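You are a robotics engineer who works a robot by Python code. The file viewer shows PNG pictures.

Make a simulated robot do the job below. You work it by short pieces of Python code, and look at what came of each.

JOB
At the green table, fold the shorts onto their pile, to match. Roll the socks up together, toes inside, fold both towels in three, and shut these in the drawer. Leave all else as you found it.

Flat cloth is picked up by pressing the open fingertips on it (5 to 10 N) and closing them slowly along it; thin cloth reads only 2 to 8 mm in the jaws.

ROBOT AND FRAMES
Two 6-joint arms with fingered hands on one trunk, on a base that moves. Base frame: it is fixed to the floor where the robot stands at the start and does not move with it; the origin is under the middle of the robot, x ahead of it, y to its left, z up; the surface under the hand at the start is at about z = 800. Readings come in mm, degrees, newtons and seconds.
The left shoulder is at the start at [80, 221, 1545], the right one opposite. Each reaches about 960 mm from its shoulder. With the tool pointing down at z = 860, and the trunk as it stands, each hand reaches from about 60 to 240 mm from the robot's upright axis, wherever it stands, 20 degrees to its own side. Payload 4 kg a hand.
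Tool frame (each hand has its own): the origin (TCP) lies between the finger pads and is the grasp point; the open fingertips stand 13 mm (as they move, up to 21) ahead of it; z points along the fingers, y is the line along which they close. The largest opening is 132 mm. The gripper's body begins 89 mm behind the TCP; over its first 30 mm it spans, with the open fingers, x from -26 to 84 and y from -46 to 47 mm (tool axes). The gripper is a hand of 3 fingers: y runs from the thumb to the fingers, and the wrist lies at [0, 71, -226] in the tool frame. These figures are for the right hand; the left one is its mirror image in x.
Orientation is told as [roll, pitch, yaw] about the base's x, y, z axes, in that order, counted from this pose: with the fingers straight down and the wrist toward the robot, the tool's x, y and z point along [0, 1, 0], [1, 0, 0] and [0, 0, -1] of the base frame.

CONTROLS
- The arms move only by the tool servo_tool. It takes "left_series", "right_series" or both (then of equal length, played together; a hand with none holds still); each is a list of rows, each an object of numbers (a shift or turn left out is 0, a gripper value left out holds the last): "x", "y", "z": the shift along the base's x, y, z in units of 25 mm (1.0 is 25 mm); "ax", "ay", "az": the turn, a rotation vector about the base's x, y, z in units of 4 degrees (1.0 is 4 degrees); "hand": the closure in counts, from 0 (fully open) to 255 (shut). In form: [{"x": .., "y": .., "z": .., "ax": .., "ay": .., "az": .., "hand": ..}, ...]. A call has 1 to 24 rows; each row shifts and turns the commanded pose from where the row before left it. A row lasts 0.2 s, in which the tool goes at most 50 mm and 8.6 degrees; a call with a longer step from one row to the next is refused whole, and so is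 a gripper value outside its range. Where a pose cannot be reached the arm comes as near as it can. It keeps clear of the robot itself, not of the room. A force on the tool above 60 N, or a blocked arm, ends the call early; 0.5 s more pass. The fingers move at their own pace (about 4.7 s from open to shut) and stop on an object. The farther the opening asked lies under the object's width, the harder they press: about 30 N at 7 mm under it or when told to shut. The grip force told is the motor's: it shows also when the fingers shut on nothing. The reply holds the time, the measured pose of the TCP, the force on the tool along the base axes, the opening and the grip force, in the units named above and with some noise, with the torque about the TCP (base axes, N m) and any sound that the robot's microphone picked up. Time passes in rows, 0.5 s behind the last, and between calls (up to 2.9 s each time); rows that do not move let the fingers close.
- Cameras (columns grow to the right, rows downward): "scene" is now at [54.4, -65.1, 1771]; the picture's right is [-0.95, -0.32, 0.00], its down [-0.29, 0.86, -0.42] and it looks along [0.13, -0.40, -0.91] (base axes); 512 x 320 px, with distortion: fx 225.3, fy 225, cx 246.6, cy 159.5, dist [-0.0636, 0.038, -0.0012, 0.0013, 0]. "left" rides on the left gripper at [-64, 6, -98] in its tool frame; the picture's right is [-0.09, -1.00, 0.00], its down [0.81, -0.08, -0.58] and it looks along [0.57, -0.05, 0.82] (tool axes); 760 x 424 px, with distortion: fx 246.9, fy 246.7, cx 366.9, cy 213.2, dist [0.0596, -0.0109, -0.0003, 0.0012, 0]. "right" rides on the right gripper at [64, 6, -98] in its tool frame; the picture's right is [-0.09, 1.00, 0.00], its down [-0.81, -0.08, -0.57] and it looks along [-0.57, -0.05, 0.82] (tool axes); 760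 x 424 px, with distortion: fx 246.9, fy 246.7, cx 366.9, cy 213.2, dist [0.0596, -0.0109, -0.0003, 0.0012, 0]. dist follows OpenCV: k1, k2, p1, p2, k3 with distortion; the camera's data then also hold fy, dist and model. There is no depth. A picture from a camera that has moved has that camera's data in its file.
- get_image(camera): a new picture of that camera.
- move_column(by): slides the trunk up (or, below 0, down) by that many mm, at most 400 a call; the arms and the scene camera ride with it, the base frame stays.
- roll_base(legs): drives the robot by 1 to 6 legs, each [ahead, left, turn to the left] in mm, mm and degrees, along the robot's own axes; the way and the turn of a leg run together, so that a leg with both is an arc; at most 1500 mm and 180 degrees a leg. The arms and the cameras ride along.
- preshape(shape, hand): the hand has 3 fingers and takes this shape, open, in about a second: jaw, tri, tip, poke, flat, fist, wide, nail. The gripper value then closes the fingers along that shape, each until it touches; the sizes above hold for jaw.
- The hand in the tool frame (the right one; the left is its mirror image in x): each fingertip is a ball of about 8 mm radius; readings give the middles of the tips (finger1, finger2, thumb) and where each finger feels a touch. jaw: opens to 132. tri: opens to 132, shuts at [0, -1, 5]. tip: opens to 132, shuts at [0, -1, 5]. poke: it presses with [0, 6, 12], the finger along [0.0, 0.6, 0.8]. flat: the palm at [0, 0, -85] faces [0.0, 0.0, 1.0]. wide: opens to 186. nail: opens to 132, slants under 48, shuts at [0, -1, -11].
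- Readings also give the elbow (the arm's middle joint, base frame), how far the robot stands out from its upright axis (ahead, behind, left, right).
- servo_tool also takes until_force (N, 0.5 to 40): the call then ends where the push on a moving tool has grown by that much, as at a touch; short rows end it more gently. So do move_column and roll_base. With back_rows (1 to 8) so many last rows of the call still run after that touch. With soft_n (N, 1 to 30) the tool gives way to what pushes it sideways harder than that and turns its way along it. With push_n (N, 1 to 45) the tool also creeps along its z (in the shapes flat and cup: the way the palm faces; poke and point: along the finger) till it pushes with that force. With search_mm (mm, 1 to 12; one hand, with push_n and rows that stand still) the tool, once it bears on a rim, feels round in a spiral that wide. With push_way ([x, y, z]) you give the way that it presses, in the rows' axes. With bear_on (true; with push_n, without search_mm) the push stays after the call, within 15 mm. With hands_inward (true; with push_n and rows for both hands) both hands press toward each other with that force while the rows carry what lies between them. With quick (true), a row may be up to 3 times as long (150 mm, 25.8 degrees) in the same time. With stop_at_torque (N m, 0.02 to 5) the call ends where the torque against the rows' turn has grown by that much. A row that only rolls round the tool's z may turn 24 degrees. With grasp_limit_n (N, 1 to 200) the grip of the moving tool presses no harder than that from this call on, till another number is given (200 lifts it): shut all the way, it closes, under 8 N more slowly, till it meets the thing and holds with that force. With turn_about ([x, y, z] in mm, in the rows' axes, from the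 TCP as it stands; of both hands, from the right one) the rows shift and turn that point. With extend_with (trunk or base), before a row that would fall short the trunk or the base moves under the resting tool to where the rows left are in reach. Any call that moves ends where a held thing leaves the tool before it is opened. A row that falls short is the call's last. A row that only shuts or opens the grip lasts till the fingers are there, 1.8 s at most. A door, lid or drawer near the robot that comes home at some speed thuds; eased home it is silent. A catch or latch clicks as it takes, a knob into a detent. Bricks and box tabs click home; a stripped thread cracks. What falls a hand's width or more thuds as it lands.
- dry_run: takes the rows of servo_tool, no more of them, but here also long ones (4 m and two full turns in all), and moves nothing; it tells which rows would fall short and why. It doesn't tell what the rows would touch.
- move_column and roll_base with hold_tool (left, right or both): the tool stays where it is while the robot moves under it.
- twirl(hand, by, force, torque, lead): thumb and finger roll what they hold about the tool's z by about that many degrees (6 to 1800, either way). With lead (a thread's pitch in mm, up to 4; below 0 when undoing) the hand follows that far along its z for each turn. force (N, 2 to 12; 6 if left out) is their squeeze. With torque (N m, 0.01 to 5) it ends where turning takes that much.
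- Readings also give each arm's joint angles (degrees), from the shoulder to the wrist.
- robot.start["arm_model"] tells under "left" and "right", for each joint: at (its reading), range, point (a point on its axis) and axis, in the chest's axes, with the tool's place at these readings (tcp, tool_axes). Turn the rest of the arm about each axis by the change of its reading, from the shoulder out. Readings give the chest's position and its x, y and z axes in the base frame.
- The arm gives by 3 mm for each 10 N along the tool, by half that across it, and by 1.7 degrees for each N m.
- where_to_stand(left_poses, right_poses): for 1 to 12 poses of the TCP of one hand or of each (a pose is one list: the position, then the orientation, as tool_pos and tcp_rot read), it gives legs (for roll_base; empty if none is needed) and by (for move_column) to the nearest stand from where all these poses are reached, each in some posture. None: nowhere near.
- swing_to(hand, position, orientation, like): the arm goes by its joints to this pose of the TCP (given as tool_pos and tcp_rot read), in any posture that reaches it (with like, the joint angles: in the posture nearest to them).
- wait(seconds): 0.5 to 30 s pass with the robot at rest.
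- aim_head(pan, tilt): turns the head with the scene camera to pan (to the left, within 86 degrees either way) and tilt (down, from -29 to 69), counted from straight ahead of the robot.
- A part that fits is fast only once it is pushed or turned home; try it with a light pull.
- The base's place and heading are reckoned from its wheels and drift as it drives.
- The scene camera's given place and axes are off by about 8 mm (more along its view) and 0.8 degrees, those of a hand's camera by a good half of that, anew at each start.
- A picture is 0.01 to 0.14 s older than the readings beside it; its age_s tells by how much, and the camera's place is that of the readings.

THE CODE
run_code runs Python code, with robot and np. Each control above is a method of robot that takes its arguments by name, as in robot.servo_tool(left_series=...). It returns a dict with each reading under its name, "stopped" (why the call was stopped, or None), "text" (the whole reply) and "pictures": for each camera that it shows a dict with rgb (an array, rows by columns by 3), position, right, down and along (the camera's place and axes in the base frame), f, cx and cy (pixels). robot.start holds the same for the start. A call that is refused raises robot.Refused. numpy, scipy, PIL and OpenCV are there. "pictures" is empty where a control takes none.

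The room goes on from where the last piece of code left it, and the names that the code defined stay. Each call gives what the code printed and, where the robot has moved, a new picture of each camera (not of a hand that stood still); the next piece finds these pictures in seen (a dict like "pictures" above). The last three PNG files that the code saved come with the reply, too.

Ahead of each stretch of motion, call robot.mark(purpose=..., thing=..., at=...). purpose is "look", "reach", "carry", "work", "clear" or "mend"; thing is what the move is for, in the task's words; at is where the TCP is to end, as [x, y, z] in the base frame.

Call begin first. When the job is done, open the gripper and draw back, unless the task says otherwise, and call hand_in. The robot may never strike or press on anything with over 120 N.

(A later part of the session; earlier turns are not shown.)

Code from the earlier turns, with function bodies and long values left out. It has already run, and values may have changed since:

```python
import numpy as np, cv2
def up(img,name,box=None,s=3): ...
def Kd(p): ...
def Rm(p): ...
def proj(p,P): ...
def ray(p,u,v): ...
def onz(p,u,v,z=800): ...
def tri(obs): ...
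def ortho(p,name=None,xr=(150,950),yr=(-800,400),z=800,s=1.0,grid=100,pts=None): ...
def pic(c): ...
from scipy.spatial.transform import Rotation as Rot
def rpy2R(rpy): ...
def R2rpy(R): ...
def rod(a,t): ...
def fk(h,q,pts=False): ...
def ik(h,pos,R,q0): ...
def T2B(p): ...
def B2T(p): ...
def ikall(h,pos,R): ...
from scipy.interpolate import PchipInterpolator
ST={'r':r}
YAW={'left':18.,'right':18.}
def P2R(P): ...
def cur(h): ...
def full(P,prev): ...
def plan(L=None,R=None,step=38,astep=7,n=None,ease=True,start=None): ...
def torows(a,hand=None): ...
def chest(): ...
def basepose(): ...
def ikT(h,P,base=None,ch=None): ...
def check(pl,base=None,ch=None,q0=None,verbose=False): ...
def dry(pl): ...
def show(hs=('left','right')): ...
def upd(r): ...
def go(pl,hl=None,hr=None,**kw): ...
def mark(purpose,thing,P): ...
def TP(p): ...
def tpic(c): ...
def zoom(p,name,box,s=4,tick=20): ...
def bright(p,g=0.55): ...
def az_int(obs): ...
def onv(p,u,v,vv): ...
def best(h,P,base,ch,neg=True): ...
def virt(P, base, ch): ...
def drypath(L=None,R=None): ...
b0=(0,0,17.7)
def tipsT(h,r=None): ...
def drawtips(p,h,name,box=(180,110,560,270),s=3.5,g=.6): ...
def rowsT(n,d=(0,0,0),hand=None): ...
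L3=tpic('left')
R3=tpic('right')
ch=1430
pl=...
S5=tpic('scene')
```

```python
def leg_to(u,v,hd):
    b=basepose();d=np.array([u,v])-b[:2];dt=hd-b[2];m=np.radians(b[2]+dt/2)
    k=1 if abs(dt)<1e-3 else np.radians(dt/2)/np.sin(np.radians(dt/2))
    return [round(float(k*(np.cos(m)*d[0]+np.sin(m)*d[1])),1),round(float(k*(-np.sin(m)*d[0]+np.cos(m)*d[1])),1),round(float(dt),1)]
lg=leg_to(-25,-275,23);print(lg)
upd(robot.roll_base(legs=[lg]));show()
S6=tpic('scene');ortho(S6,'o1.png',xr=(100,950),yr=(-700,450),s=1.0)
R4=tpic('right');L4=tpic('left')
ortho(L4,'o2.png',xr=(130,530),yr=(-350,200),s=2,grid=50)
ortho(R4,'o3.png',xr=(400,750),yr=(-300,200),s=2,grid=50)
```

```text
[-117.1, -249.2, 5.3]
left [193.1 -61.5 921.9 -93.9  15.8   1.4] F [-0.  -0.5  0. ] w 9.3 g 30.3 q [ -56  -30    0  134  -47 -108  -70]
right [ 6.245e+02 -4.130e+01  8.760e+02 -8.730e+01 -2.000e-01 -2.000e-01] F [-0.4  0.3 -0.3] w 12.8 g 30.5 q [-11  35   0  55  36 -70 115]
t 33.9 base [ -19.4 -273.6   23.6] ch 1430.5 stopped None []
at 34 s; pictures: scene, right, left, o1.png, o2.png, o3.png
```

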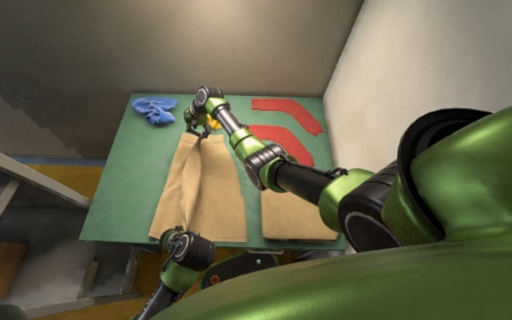

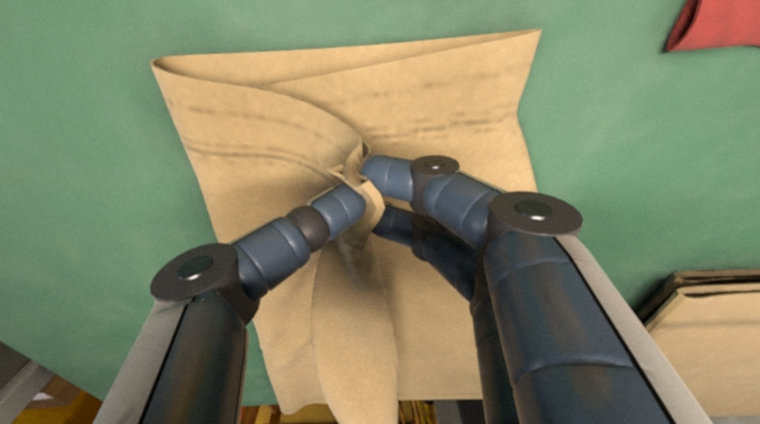

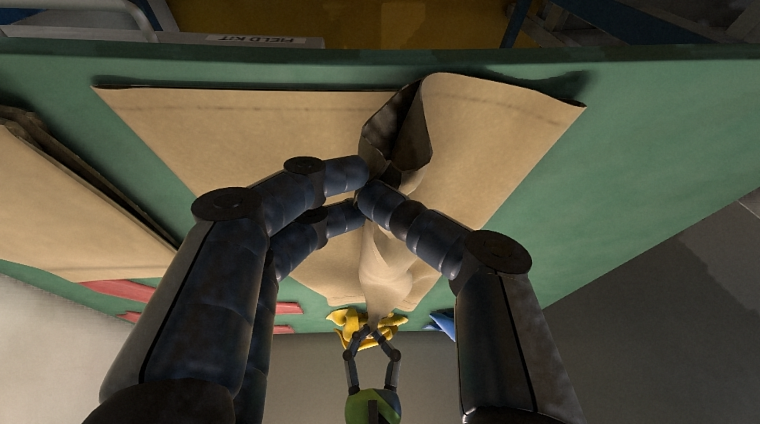

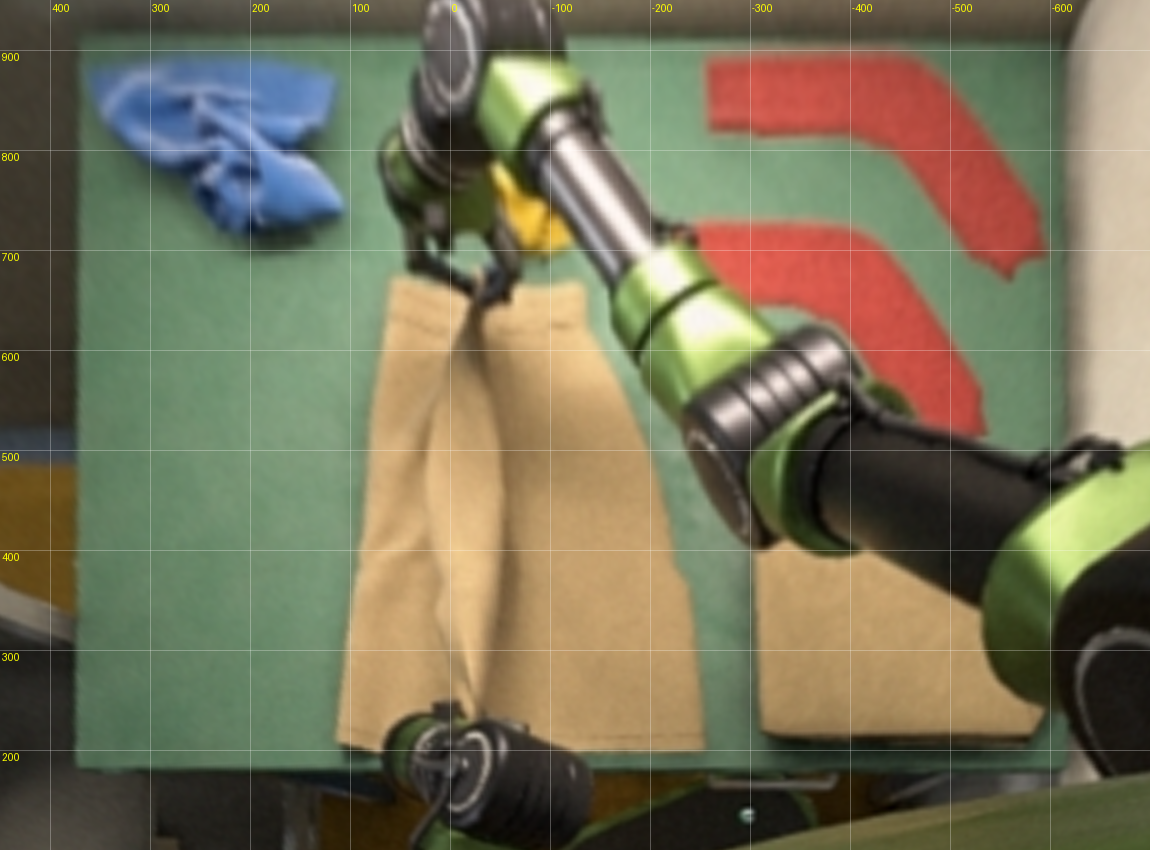

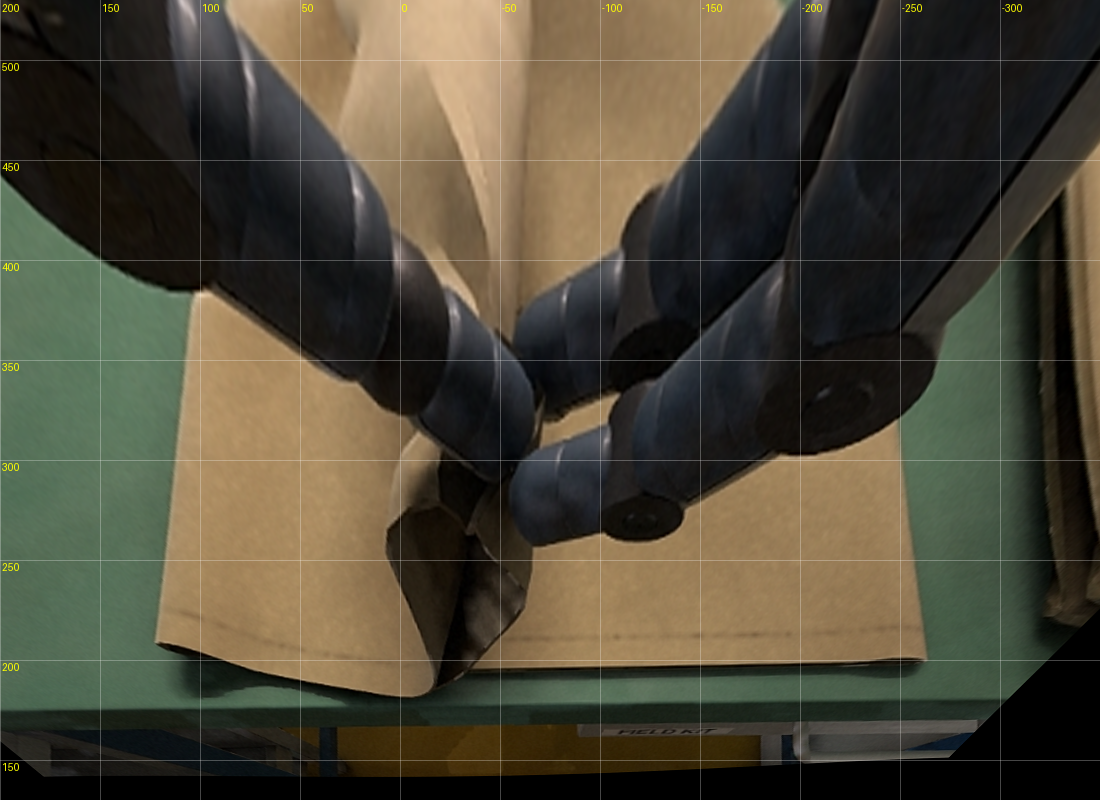

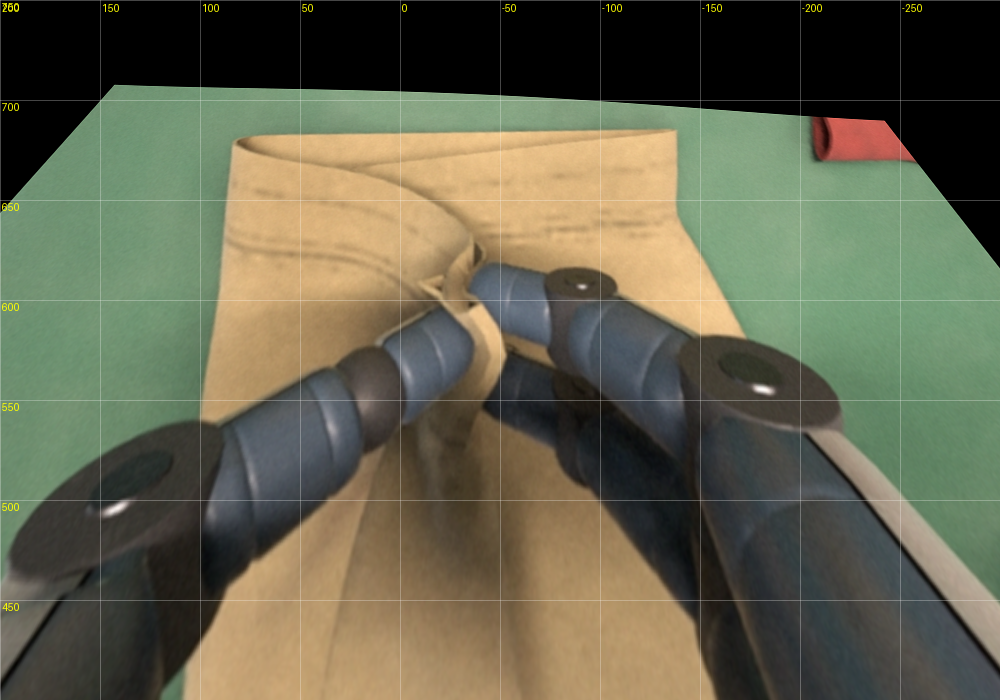

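```python
pl=plan(L=[(205,-130,915,-97,18,0),(218,-200,880,-101,16,0),(224,-238,832,-102,13,0)],R=[(640,-58,874,-89,0,10),(652,-80,858,-90,0,20),(658,-93,834,-90,0,27)],step=22)
check(pl);dry(pl)
```

```text
left margins [6, 5, 4, 2, 0, 0, -1, -1, -1, -1, 0, 0, 1] end q [ -78.   -8.    0.  103.  -42. -114.  -54.]
right margins [45, 45, 46, 46, 47, 47, 47, 48, 48, 48, 46, 43, 41] end q [  4.  31.   0.  43.  71. -66.  83.]
left hand would fall short: row 6 (row 6: joint 5 at its end (1 is at the shoulder); short by 11.0 mm and 1.0 degrees; another posture of the arm reaches the last pose; with extend_with the robot looks for a place from which the rows are in reach)
left fingertips at the last pose, as now bent (base frame): [[126.0, -296.0, 827.0], [147.0, -307.0, 832.0], [142.0, -291.0, 832.0]]
right fingertips at the last pose, as now bent (base frame): [[607.0, -300.0, 829.0], [584.0, -293.0, 828.0], [599.0, -284.0, 838.0]]
at 34 s; pictures: scene
```

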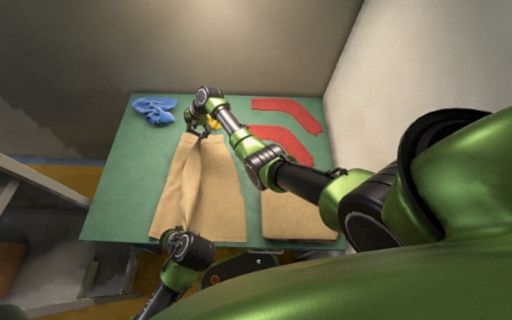

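```python
pl=plan(L=[(208,-130,908,-103,18,0),(220,-200,872,-107,16,0),(224,-238,832,-105,13,0)],R=[(640,-58,874,-89,0,10),(652,-80,858,-90,0,20),(658,-93,834,-90,0,27)],step=22)
check(pl);go(pl);show()
S6=tpic('scene');ortho(S6,'o1.png',xr=(100,750),yr=(-450,200),s=1.5)
R4=tpic('right');L4=tpic('left')
ortho(L4,'o2.png',xr=(130,530),yr=(-350,200),s=2,grid=50)
ortho(R4,'o3.png',xr=(400,750),yr=(-300,200),s=2,grid=50)
```

```text
left margins [6, 6, 6, 5, 4, 3, 3, 3, 2, 2, 2, 2] end q [ -78.   -8.    0.  103.  -43. -112.  -57.]
right margins [45, 45, 46, 46, 47, 47, 48, 48, 48, 47, 43, 41] end q [  4.  31.   0.  43.  71. -66.  83.]
  >> left joints allow a turn about the tool's z of: [110.0, 0.0]
  >> right joints allow a turn about the tool's z of: [60.0, -30.0]
left [ 2.250e+02 -2.390e+02  8.316e+02 -1.051e+02  1.300e+01 -1.000e-01] F [ 2.9  1.  -0.6] w 9.3 g 29.9 q [ -79   -8    0  104  -43 -112  -56]
right [ 6.579e+02 -9.430e+01  8.342e+02 -9.000e+01 -1.000e-01  2.700e+01] F [-3.1 -1.5 -1.4] w 12.8 g 30.0 q [  4  30   0  45  71 -66  84]
t 36.8 base [ -19.3 -273.6   23.6] ch 1430.5 stopped None []
at 37 s; pictures: scene, right, left, o1.png, o2.png, o3.png
```

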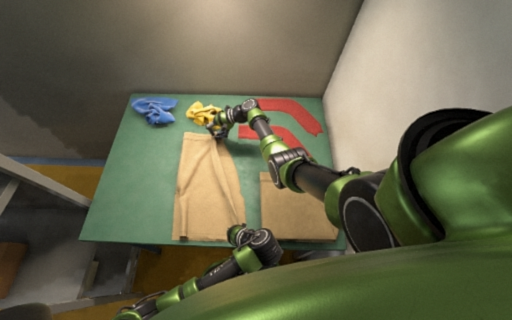

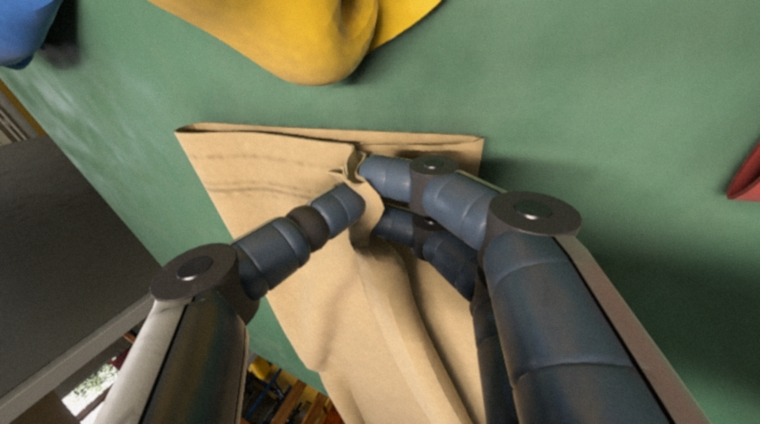

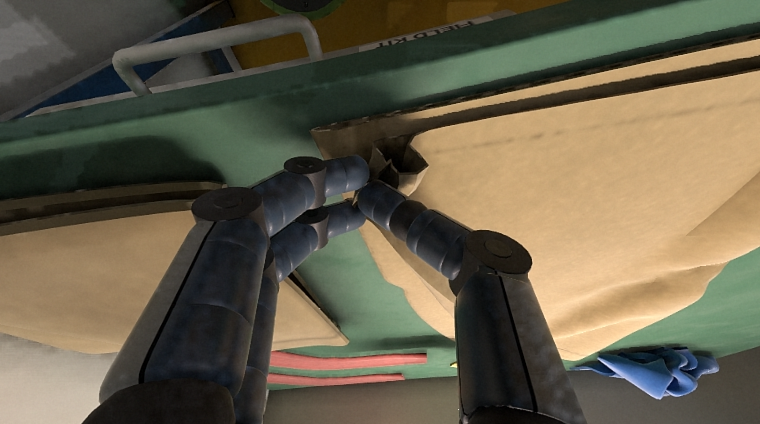

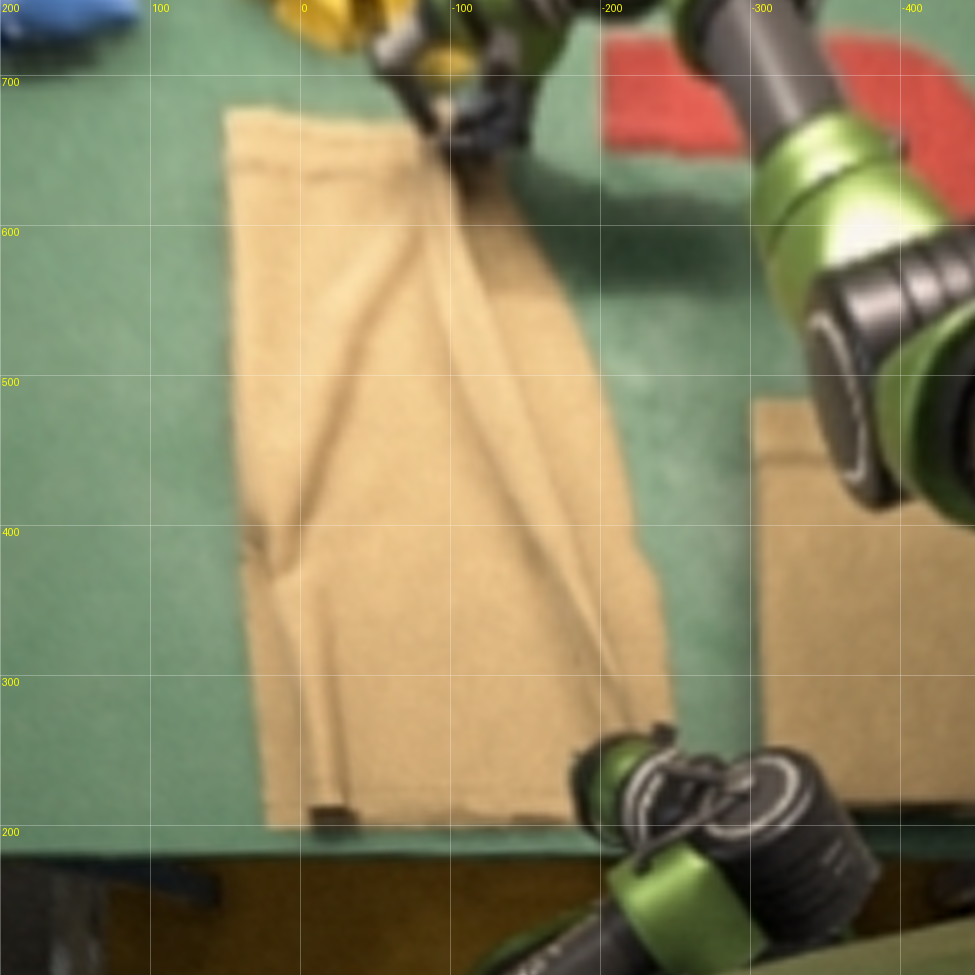

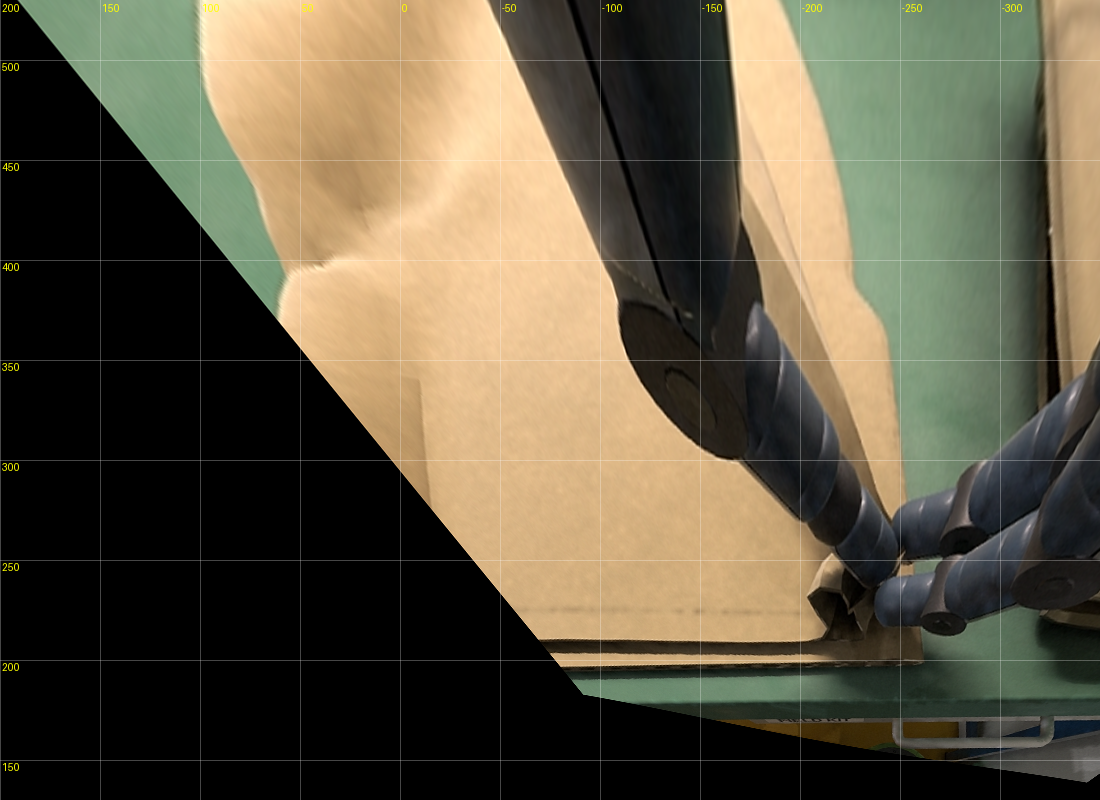

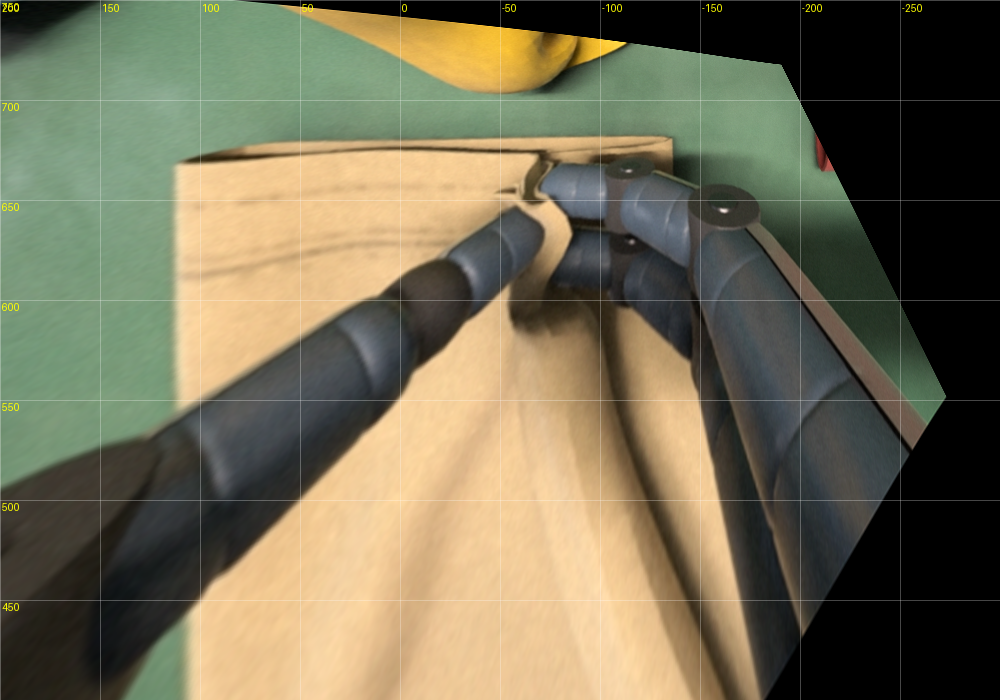

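```python
mark("clear","shorts",(228,-245,830))
pl=plan(L=[(229,-243,829,-105,13,0)],R=[(657,-112,830,-90,0,18)],n=5,ease=False)
go(pl,hl=[230,205,185,170,170],hr=[230,205,185,170,170]);show()
S6=tpic('scene');ortho(S6,'o1.png',xr=(100,750),yr=(-450,200),s=1.5)
```

```text
>> left joints allow a turn about the tool's z of: [110.0, 0.0]
  >> right joints allow a turn about the tool's z of: [60.0, -40.0]
left [ 2.280e+02 -2.431e+02  8.299e+02 -1.051e+02  1.300e+01 -1.000e-01] F [-0.1  0.1  0.4] w 43.8 g 0.0 q [ -79   -8    0  103  -43 -112  -56]
right [ 657.2 -111.7  830.4  -89.9   -0.    18.3] F [ 0.3 -0.1 -0.9] w 43.2 g 0.1 q [  3  30   0  50  60 -67  92]
t 38.8 base [ -19.3 -273.6   23.6] ch 1430.5 stopped None []
at 39 s; pictures: scene, right, left, o1.png
```

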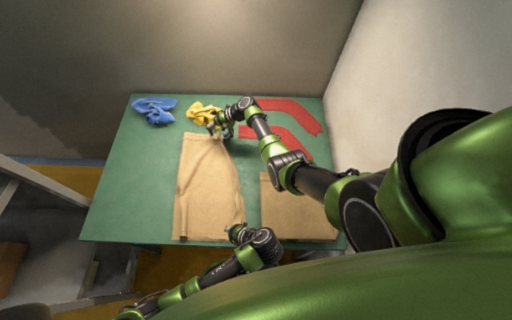

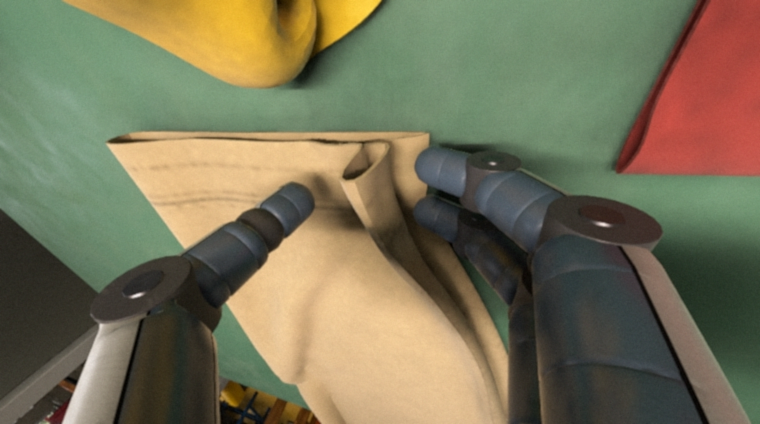

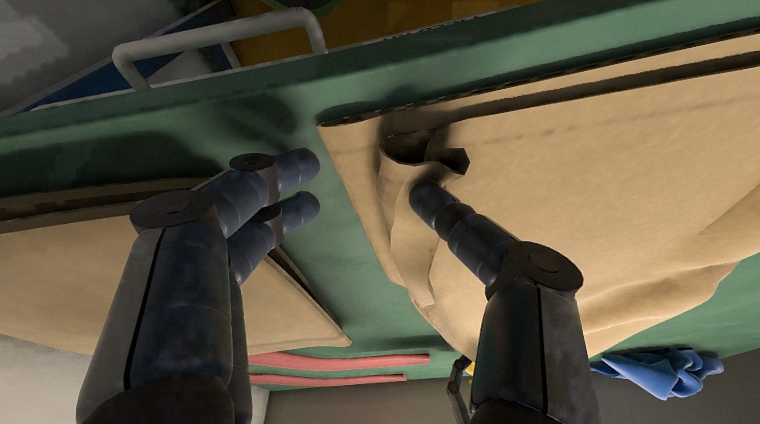

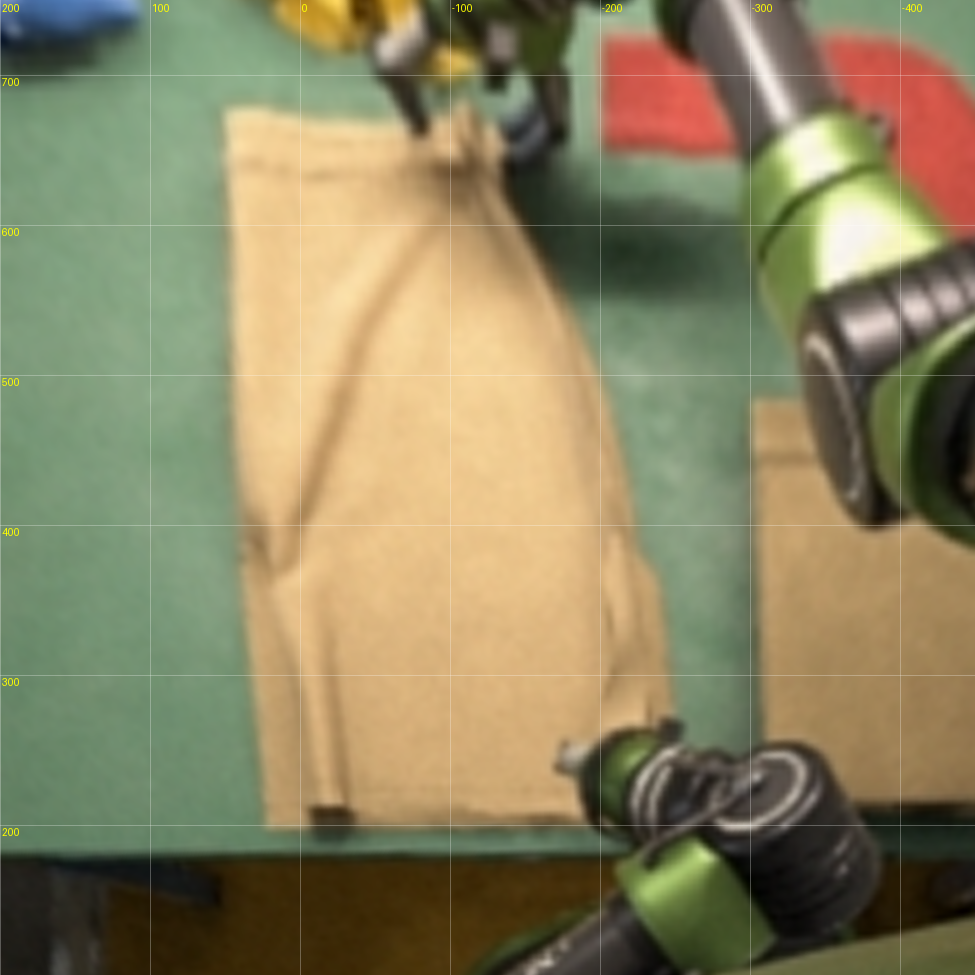

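```python
mark("work","shorts",(228,-272,830))
pl=plan(L=[(228,-250,826,-106,13,0),(226,-272,825,-109,13,0),(226,-285,850,-113,15,0),(235,-270,890,-118,18,0)],R=[(657,-126,828,-90,0,12),(657,-160,826,-90,0,5),(655,-175,850,-90,0,0),(620,-190,900,-90,0,0)],step=12)
check(pl);print(len(pl['left']))
hs=[175,185,197,208,212,212,212,205,195,185,175,170]
go(pl,hl=hs,hr=hs);show()
S6=tpic('scene');ortho(S6,'o1.png',xr=(100,750),yr=(-450,200),s=1.5)
```

```text
left margins [3, 3, 3, 3, 3, 3, 3, 2, 2, 2, 2, 2, 2, 3, 3] end q [ -84.   -6.    0.  109.  -53. -112.  -69.]
right margins [46, 47, 47, 46, 45, 44, 42, 40, 38, 36, 34, 32, 31, 29, 29] end q [  3.  21.   0.  81.  37. -86. 114.]
15
  >> left joints allow a turn about the tool's z of: [100.0, 0.0]
  >> right joints allow a turn about the tool's z of: [50.0, -50.0]
left [ 2.347e+02 -2.692e+02  8.898e+02 -1.178e+02  1.790e+01  1.000e-01] F [-0.5 -0.7 -0.2] w 42.9 g 0.1 q [ -84   -6    0  110  -52 -112  -68]
right [ 6.193e+02 -1.892e+02  8.997e+02 -9.000e+01 -1.000e-01 -1.000e-01] F [-0.4  0.1  0. ] w 42.9 g 0.0 q [  2  20   0  82  37 -86 114]
t 42.1 base [ -19.3 -273.6   23.6] ch 1430.5 stopped None []
at 42 s; pictures: scene, right, left, o1.png
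```

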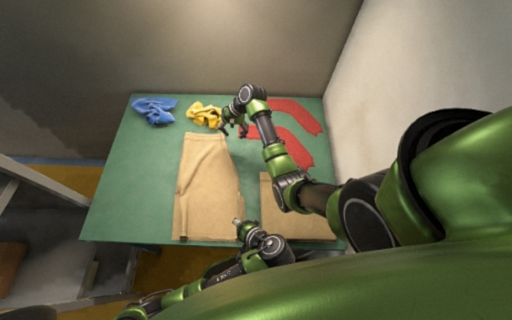

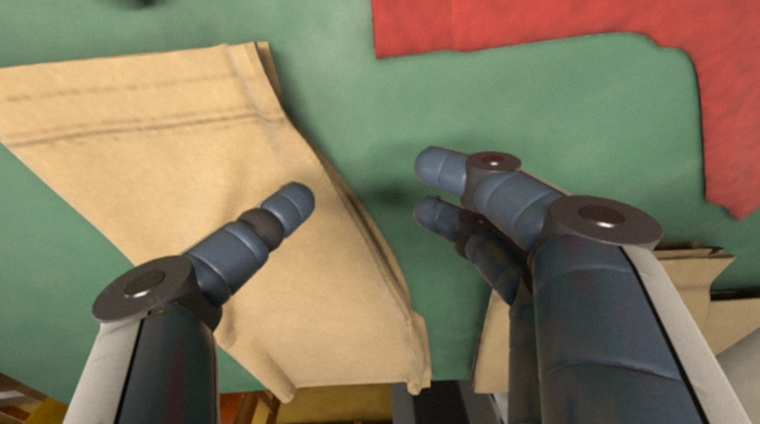

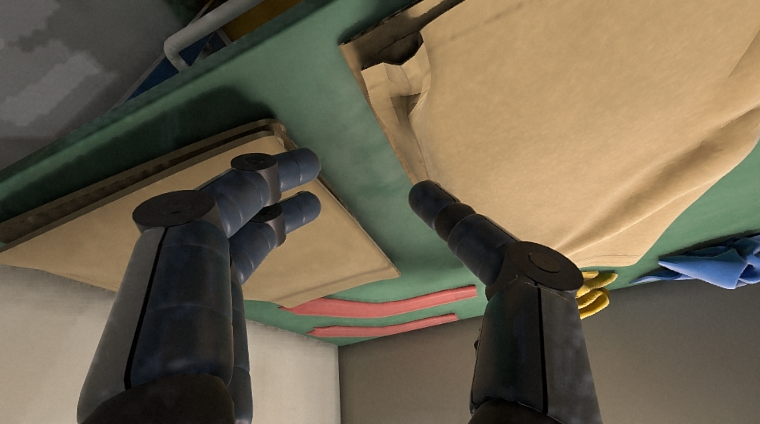

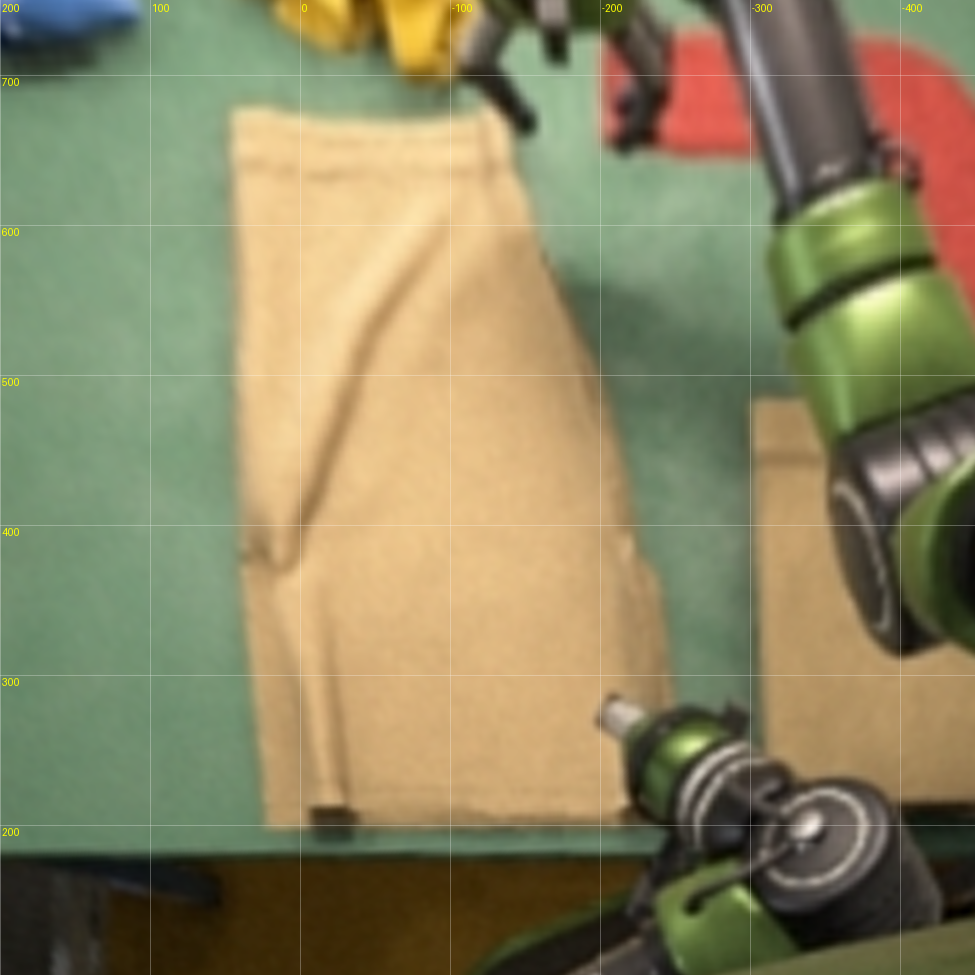

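```python
R5=tpic('right');L5=tpic('left')
ortho(R5,'o1.png',xr=(150,750),yr=(-650,150),s=1.5,grid=50,z=806)
ortho(L5,'o2.png',xr=(130,600),yr=(-650,100),s=1.6,grid=50,z=830)
b2=(-170,-230,0)
seq=[((395,15,815,90,0,0),(395,-205,815,90,0,0),1460),
     ((395,0,1030,90,20,-15),(395,-190,1030,90,20,15),1460),
     ((395,0,1160,90,20,-15),(395,-190,1160,90,20,15),1585),
     ((480,-340,1160,90,25,-15),(480,-530,1160,90,25,15),1585),
     ((340,-340,1010,90,35,-15),(340,-530,1010,90,35,15),1585),
     ((215,-340,865,90,40,-20),(215,-530,865,90,40,20),1585)]
for L,R,ch in seq: print(best('left',L,b2,ch),best('right',R,b2,ch))
print()
for L,R,ch in seq: print(best('left',L,b2,1480),best('right',R,b2,1480))
```

```text
(23, array([ 11,  19,   0,  65,  39, -92,  77])) (22, array([-33,  41,   0,  28, -33, -93, -51]))
(9, array([  18,   11,    0,  105,   62, -105,   88])) (0, array([ -34,   21,    0,   98,  -34, -114,  -65]))
(9, array([  18,   11,    0,  106,   62, -106,   89])) (0, array([ -34,   21,    0,   98,  -35, -115,  -65]))
(46, array([-23,  24,   0,  86,  43, -68, 103])) (22, array([  8,  19,   0, 100, -22, -92, -95]))
(55, array([-34,  -2,   0,  91,  46, -39,  88])) (39, array([ 13, -12,   0, 107, -22, -60, -85]))
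(40, array([-49,  -9,   0,  68, 123, -18,   8])) (41, array([ 29, -24,   0,  89,  -8, -23, -98]))

(26, array([ 11,  20,   0,  60,  39, -89,  75])) (-999, None)
(11, array([  18,   10,    0,  103,   61, -104,   85])) (3, array([ -34,   20,    0,   96,  -34, -112,  -63]))
(1, array([  18,   19,    0,  115,   67, -113,  105])) (-11, array([ -34,   29,    0,  105,  -40, -127,  -76]))
(35, array([-23,  30,   0,  95,  40, -79, 113])) (8, array([   8,   27,    0,  107,  -23, -106, -101]))
(38, array([-34,  -1,   0, 108,  35, -53, 103])) (23, array([ 13, -10,   0, 123, -19, -77, -92]))
(49, array([-49, -17,   0,  95,  60, -17,  74])) (35, array([  29,  -31,    0,  112,   -5,  -39, -102]))
at 42 s; pictures: o1.png, o2.png
```

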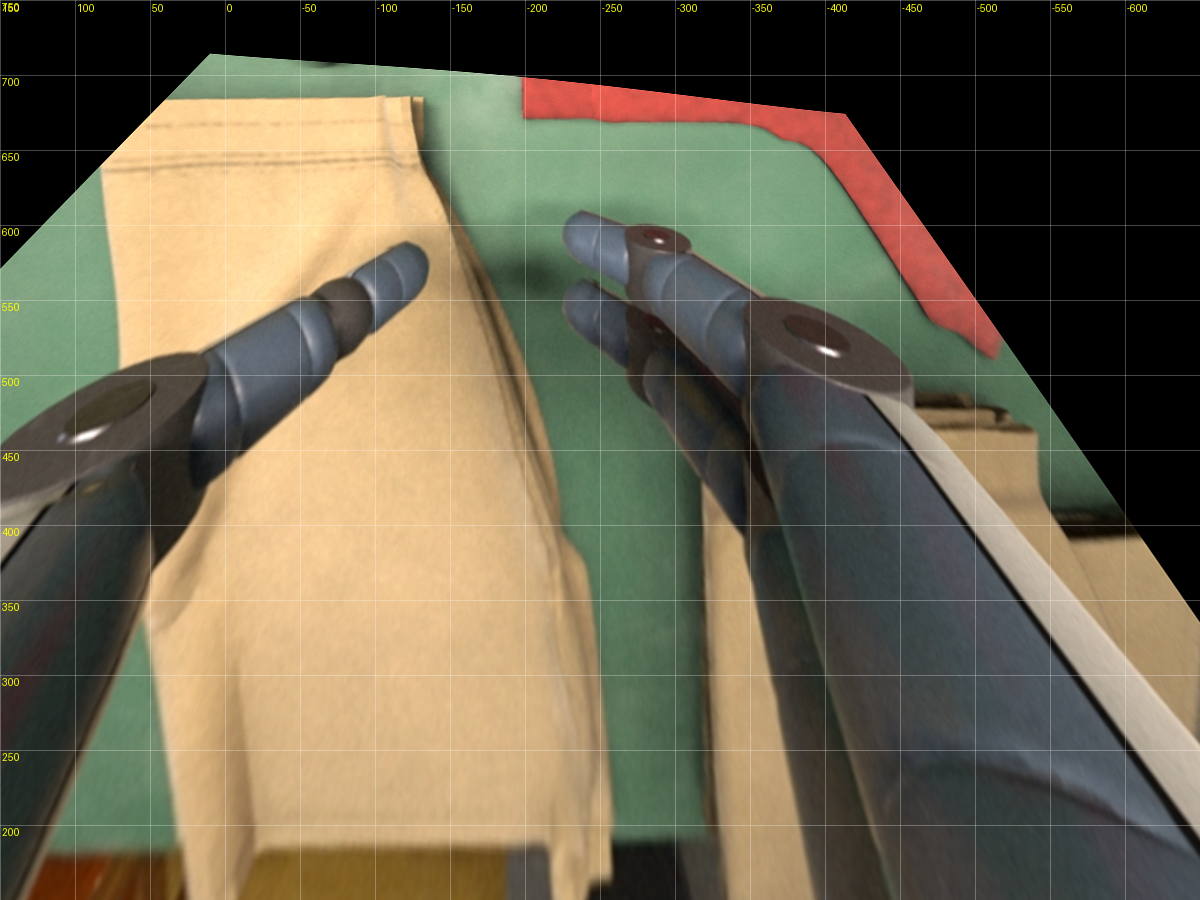

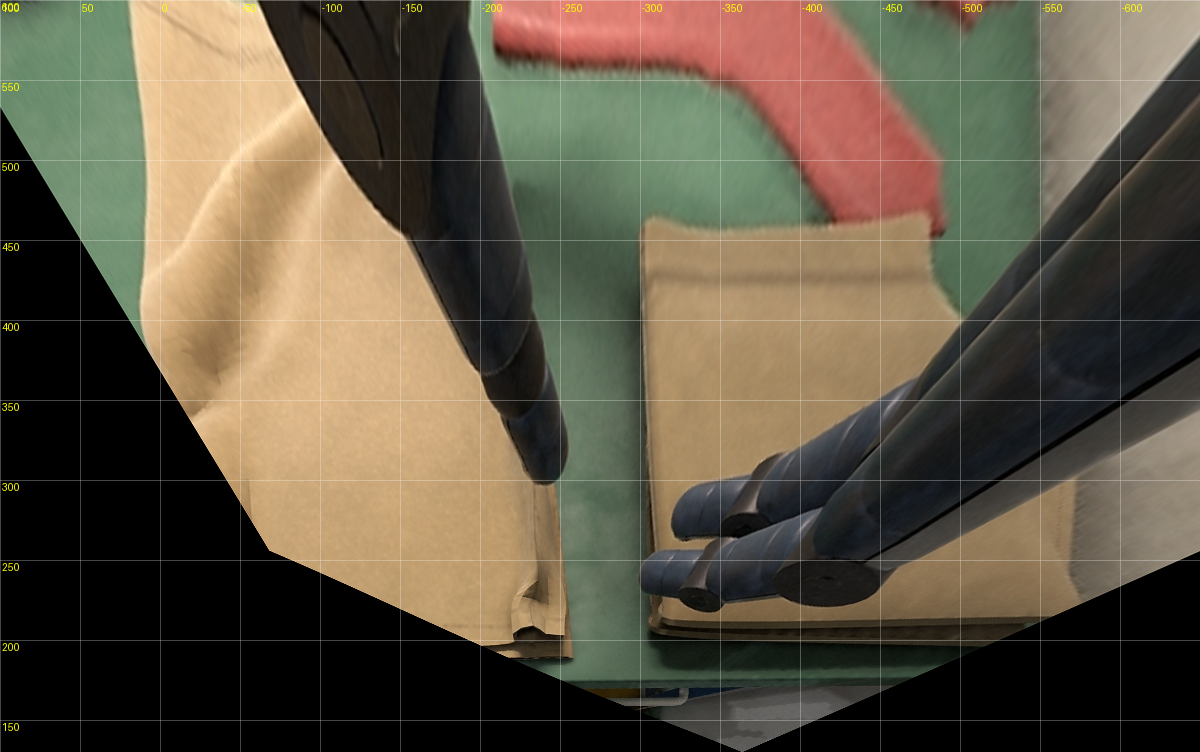

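```python
def ride(P,b1,dz=0):
    b=basepose();dth=b1[2]-b[2];Rz=rod([0,0,1],np.radians(dth))[:2,:2]
    return np.r_[np.array(b1[:2])+Rz@(P[:2]-b[:2]),P[2]+dz,P[3]+dth,Rz@P[4:6]]
b2=(-135,-235,0);ch=1480
st={h:ride(cur(h),b2,50) for h in ('left','right')};print(st)
plB=plan(L=[(210,-200,925,-70,22,-8),(320,-70,905,10,22,-3),(405,22,870,90,0,-8)],R=[(450,-340,930,-45,25,3),(425,-260,905,25,25,8),(405,-205,870,90,0,6)],start=st)
check(plB,b2,ch)
seq=[((405,22,815,90,0,-8),(405,-205,815,90,0,6),1480),
     ((405,0,920,90,15,-12),(405,-185,920,90,15,12),1480),
     ((405,0,1060,90,28,-15),(405,-185,1060,90,28,15),1480),
     ((480,-340,1160,90,28,-15),(480,-525,1160,90,28,15),1580),
     ((340,-340,1010,90,33,-15),(340,-525,1010,90,33,15),1580),
     ((220,-340,865,90,35,-20),(220,-525,865,90,35,20),1580)]
for L,R,c in seq: print(best('left',L,b2,c),best('right',R,b2,c))
k=3
drypath(L=[virt(P,b2,ch) for P in plB['left'][k::k]]+[virt(L,b2,c) for L,R,c in seq],R=[virt(P,b2,ch) for P in plB['right'][k::k]]+[virt(R,b2,c) for L,R,c in seq]);print(len(plB['left'][k::k]))
```

```text
{'left': array([  99.55827955, -332.67923778,  939.8       , -141.36109517,
         16.42444668,   -7.08219947]), 'right': array([ 4.84045624e+02, -4.13365372e+02,  9.49700000e+02, -1.13600087e+02,
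       -1.31671182e-01, -5.16012563e-02])}
left margins [2, 2, 0, 0, -1, -2, -3, -3, -4, -4, -4, -4, -4, -4, -5, -5, -6, -6, -6, -6, -6, -5, -4, -3, -2, -1, 0, 0, 0, 1, 3, 4, 6, 8, 10, 12, 13] end q [  17.   16.    0.   73.   47. -101.   78.]
right margins [29, 28, 27, 26, 24, 23, 22, 20, 19, 17, 15, 13, 11, 9, 7, 6, 5, 4, 3, 2, 2, 2, 2, 3, 3, 3, 4, 4, 4, 4, 5, 5, 6, 7, 9, 10, 11] end q [ -33.   28.    0.   58.  -29. -104.  -59.]
(20, array([ 17,  18,   0,  60,  46, -94,  70])) (22, array([-33,  32,   0,  41, -28, -93, -53]))
(16, array([ 18,   6,   0,  91,  54, -98,  74])) (11, array([ -36,   18,    0,   81,  -31, -103,  -54]))
(11, array([  21,    4,    0,  114,   63, -103,   82])) (2, array([ -39,   15,    0,  105,  -39, -112,  -59]))
(47, array([-25,  17,   0,  96,  41, -67, 104])) (22, array([  8,  12,   0, 109, -22, -92, -94]))
(49, array([-36,  -6,   0,  97,  42, -41,  93])) (34, array([ 12, -17,   0, 113, -22, -63, -86]))
(53, array([-51, -13,   0,  75, 106, -16,  29])) (38, array([ 28, -28,   0,  94, -10, -29, -99]))
left hand would fall short: row 2, 3, 4, 5, 6, 7, 8, 9, 10 (row 2: joint 5 at its end (1 is at the shoulder); short by 47.0 mm and 19.0 degrees; another posture of the arm reaches the last pose; with extend_with the robot looks for a place from which the rows are in reach)
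right hand would fall short: row 18 (row 18: the arm would meet the robot's body; short by 106.0 mm and 3.0 degrees; the last pose is in reach with the trunk moved by 50.0 mm; with extend_with the robot looks for a place from which the rows are in reach)
left fingertips at the last pose, as now bent (base frame): [[275.0, -294.0, 708.0], [255.0, -299.0, 695.0], [263.0, -354.0, 723.0]]
right fingertips at the last pose, as now bent (base frame): [[267.0, -478.0, 715.0], [286.0, -478.0, 728.0], [288.0, -535.0, 703.0]]
12
at 42 s; pictures: scene
```

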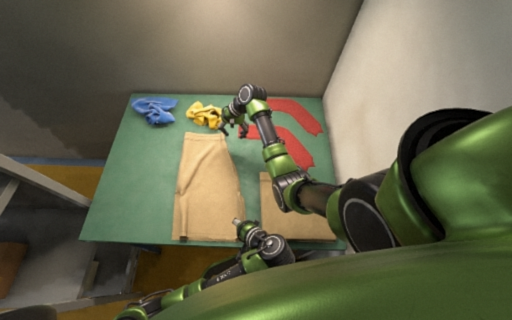

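```python
def shoulder(h,base=None):
    b=basepose() if base is None else np.array(base,float)
    return b[:2]+rod([0,0,1],np.radians(b[2]))[:2,:2]@np.array([82,221 if h=='left' else -221])
def j6(h,P,base,ch):
    s=ikT(h,P,base,ch)
    return min(abs(q[5]) for m,q in s) if s else 0
def autolean(pl,base=None,ch=None,lim=111,slope=3.):
    for h,a in pl.items():
        sh=shoulder(h,base);D=a[:,:2]-sh;D/=np.linalg.norm(D,axis=1)[:,None];need=np.zeros(len(a))
        for i,P in enumerate(a):
            for t in range(0,70,1):
                Q=P.copy();Q[4:6]+=t*D[i]
                if j6(h,Q,base,ch)<=lim: break
            need[i]=t
        env=np.array([max(need[j]-slope*abs(i-j) for j in range(len(a))) for i in range(len(a))])
        sm=np.convolve(np.r_[env[0],env,env[-1]],[.25,.5,.25],'valid');env=np.maximum(env,sm)
        env=np.minimum(env,np.arange(len(a))*slope*1.5);env=np.minimum(env,np.arange(len(a))[::-1]*slope*1.5+need[-1])
        a[:,4:6]+=env[:,None]*D
    return resample(pl)
def resample(pl):
    N=len(next(iter(pl.values())))-1;M=N;out=pl
    while True:
        ok=all(np.linalg.norm(a[i+1,:3]-a[i,:3])<49.5 and np.degrees(Rot.from_matrix(P2R(a[i+1])@P2R(a[i]).T).magnitude())<8.5 for a in out.values() for i in range(M))
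        if ok: return out
        M+=1;out={h:PchipInterpolator(np.arange(N+1),a)(np.linspace(0,N,M+1)) for h,a in pl.items()}
b2=(-175,-240,0);ch=1460
st={h:ride(cur(h),b2,30) for h in ('left','right')}
plB=plan(L=[(220,-200,905,-70,22,-8),(330,-70,895,10,22,-3),(405,22,870,90,0,-8)],R=[(440,-340,915,-45,20,3),(425,-260,900,25,22,8),(405,-205,870,90,0,6)],start=st)
plB=autolean(plB,b2,ch);check(plB,b2,ch)
seq=[((405,22,815,90,0,-8),(405,-205,815,90,0,6),1460),
     ((405,0,920,90,15,-12),(405,-185,920,90,15,12),1460),
     ((405,0,1040,90,28,-15),(405,-185,1040,90,28,15),1460),
     ((480,-340,1160,90,28,-15),(480,-525,1160,90,28,15),1580),
     ((340,-340,1010,90,30,-15),(340,-525,1010,90,30,15),1580),
     ((220,-340,865,90,30,-20),(220,-525,865,90,30,20),1580)]
for L,R,c in seq: print(best('left',L,b2,c),best('right',R,b2,c))
k=3
drypath(L=[virt(P,b2,ch) for P in plB['left'][k::k]]+[virt(L,b2,c) for L,R,c in seq],R=[virt(P,b2,ch) for P in plB['right'][k::k]]+[virt(R,b2,c) for L,R,c in seq]);print(len(plB['left'][k::k]))
```

```text
left margins [2, 2, 1, 1, 0, 0, 0, 0, 0, 0, 0, -1, -2, -3, -4, -4, -5, -6, -6, -7, -6, -6, -5, -4, -3, -2, -1, 0, 0, 1, 3, 4, 6, 8, 10, 12, 13] end q [  16.   22.    0.   67.   47. -101.   78.]
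right margins [29, 28, 27, 25, 23, 21, 20, 18, 16, 14, 12, 10, 8, 7, 5, 4, 3, 2, 1, 1, 1, 1, 1, 1, 2, 2, 3, 3, 4, 4, 5, 6, 8, 9, 11, 12, 13] end q [ -31.   35.    0.   49.  -29. -102.  -60.]
(21, array([ 16,  25,   0,  54,  46, -94,  71])) (25, array([-31,  42,   0,  27, -29, -88, -53]))
(16, array([ 17,  12,   0,  86,  55, -99,  76])) (12, array([ -34,   24,    0,   75,  -32, -103,  -56]))
(13, array([  20,    9,    0,  107,   63, -101,   82])) (5, array([ -36,   20,    0,   98,  -38, -109,  -59]))
(47, array([-23,  23,   0,  88,  43, -67, 101])) (24, array([  6,  18,   0, 102, -23, -91, -93]))
(54, array([-31,   0,   0,  92,  46, -47,  91])) (39, array([  9,  -9,   0, 107, -23, -68, -86]))
(57, array([-41,  -8,   0,  73,  86, -26,  49])) (44, array([ 20, -22,   0,  92, -17, -40, -89]))
left hand would fall short: row 4, 5, 6, 7, 8, 9, 10, 11, 12 (row 4: joint 5 at its end (1 is at the shoulder); short by 33.0 mm and 14.0 degrees; another posture of the arm reaches the last pose; with extend_with the robot looks for a place from which the rows are in reach)
left fingertips at the last pose, as now bent (base frame): [[314.0, -286.0, 707.0], [293.0, -290.0, 696.0], [302.0, -345.0, 723.0]]
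right fingertips at the last pose, as now bent (base frame): [[305.0, -469.0, 716.0], [326.0, -469.0, 727.0], [327.0, -526.0, 702.0]]
12
at 42 s; pictures: scene
```

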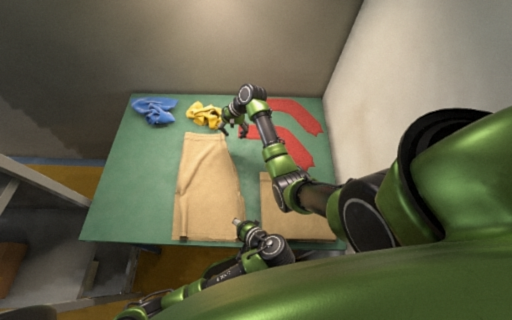

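```python
def j6(h,P,base,ch):
    s=[q for m,q in ikT(h,P,base,ch) if abs(q[0])<107 and -66<q[1]<124]
    return min(abs(q[5]) for q in s) if s else 0
plB=plan(L=[(220,-200,905,-70,22,-8),(330,-70,895,10,22,-3),(405,22,870,90,0,-8)],R=[(440,-340,915,-45,20,3),(425,-260,900,25,22,8),(405,-205,870,90,0,6)],start=st)
plB=autolean(plB,b2,ch);check(plB,b2,ch);print(plB['left'][::4].round())
drypath(L=[virt(P,b2,ch) for P in plB['left'][k::k]]+[virt(L,b2,c) for L,R,c in seq],R=[virt(P,b2,ch) for P in plB['right'][k::k]]+[virt(R,b2,c) for L,R,c in seq])
```

```text
left margins [2, 4, 4, 4, 4, 4, 4, 4, 4, 4, 4, 4, 4, 4, 4, 4, 5, 4, 4, 4, 4, 4, 4, 4, 4, 4, 4, 4, 4, 4, 4, 4, 6, 8, 10, 12, 13] end q [  16.   22.    0.   67.   47. -101.   78.]
right margins [29, 28, 27, 25, 23, 21, 20, 18, 16, 14, 12, 10, 8, 7, 5, 4, 4, 4, 4, 4, 4, 4, 4, 4, 4, 4, 4, 4, 4, 4, 5, 6, 8, 9, 11, 12, 13] end q [ -31.   35.    0.   49.  -29. -102.  -60.]
[[  60. -338.  920. -141.   16.   -7.]
 [ 117. -292.  915. -119.   22.  -12.]
 [ 178. -240.  909.  -92.   25.  -11.]
 [ 229. -191.  904.  -65.   28.  -11.]
 [ 270. -144.  901.  -38.   31.   -9.]
 [ 306. -100.  898.  -10.   33.   -6.]
 [ 337.  -62.  894.   16.   30.   -4.]
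 [ 364.  -28.  887.   43.   22.   -4.]
 [ 388.    1.  878.   69.    9.   -6.]
 [ 405.   22.  870.   90.   -0.   -8.]]
every row is in reach
left fingertips at the last pose, as now bent (base frame): [[314.0, -286.0, 707.0], [293.0, -290.0, 696.0], [303.0, -345.0, 723.0]]
right fingertips at the last pose, as now bent (base frame): [[305.0, -469.0, 716.0], [326.0, -469.0, 727.0], [327.0, -526.0, 702.0]]
at 42 s; pictures: scene
```

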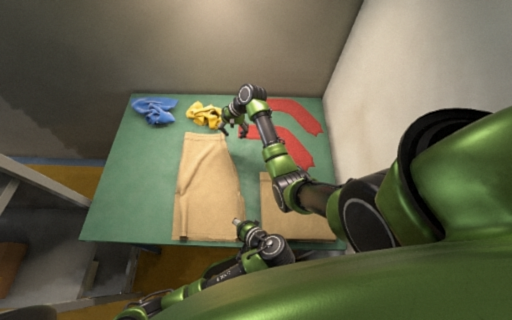

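```python
mark("reach","shorts",(405,22,815))
upd(robot.move_column(by=30))
upd(robot.roll_base(legs=[leg_to(*b2)]))
YAW['left']-=23.6;YAW['right']-=23.6
upd(robot.aim_head(pan=0,tilt=55));show()
S7=tpic('scene');L6=tpic('left');R6=tpic('right')
ortho(S7,'o1.png',xr=(50,950),yr=(-700,450),s=1.1)
zoom(bright(L6),'a.png',(0,0,760,424),1.8,40)
```

```text
left [  63.3 -334.7  919.8 -140.7   16.6   -6.8] F [-0.5  0.   0. ] w 42.9 g 0.0 q [ -84   -6    0  110  -53 -112  -68]
right [ 4.487e+02 -4.115e+02  9.300e+02 -1.130e+02  1.000e-01 -3.000e-01] F [ 0.2 -0.3 -0.3] w 43.2 g 0.1 q [  2  20   0  82  37 -86 114]
t 46.9 base [-171.4 -237.5    0.6] ch 1460.3 stopped None []
at 47 s; pictures: scene, right, left, o1.png, a.png
```

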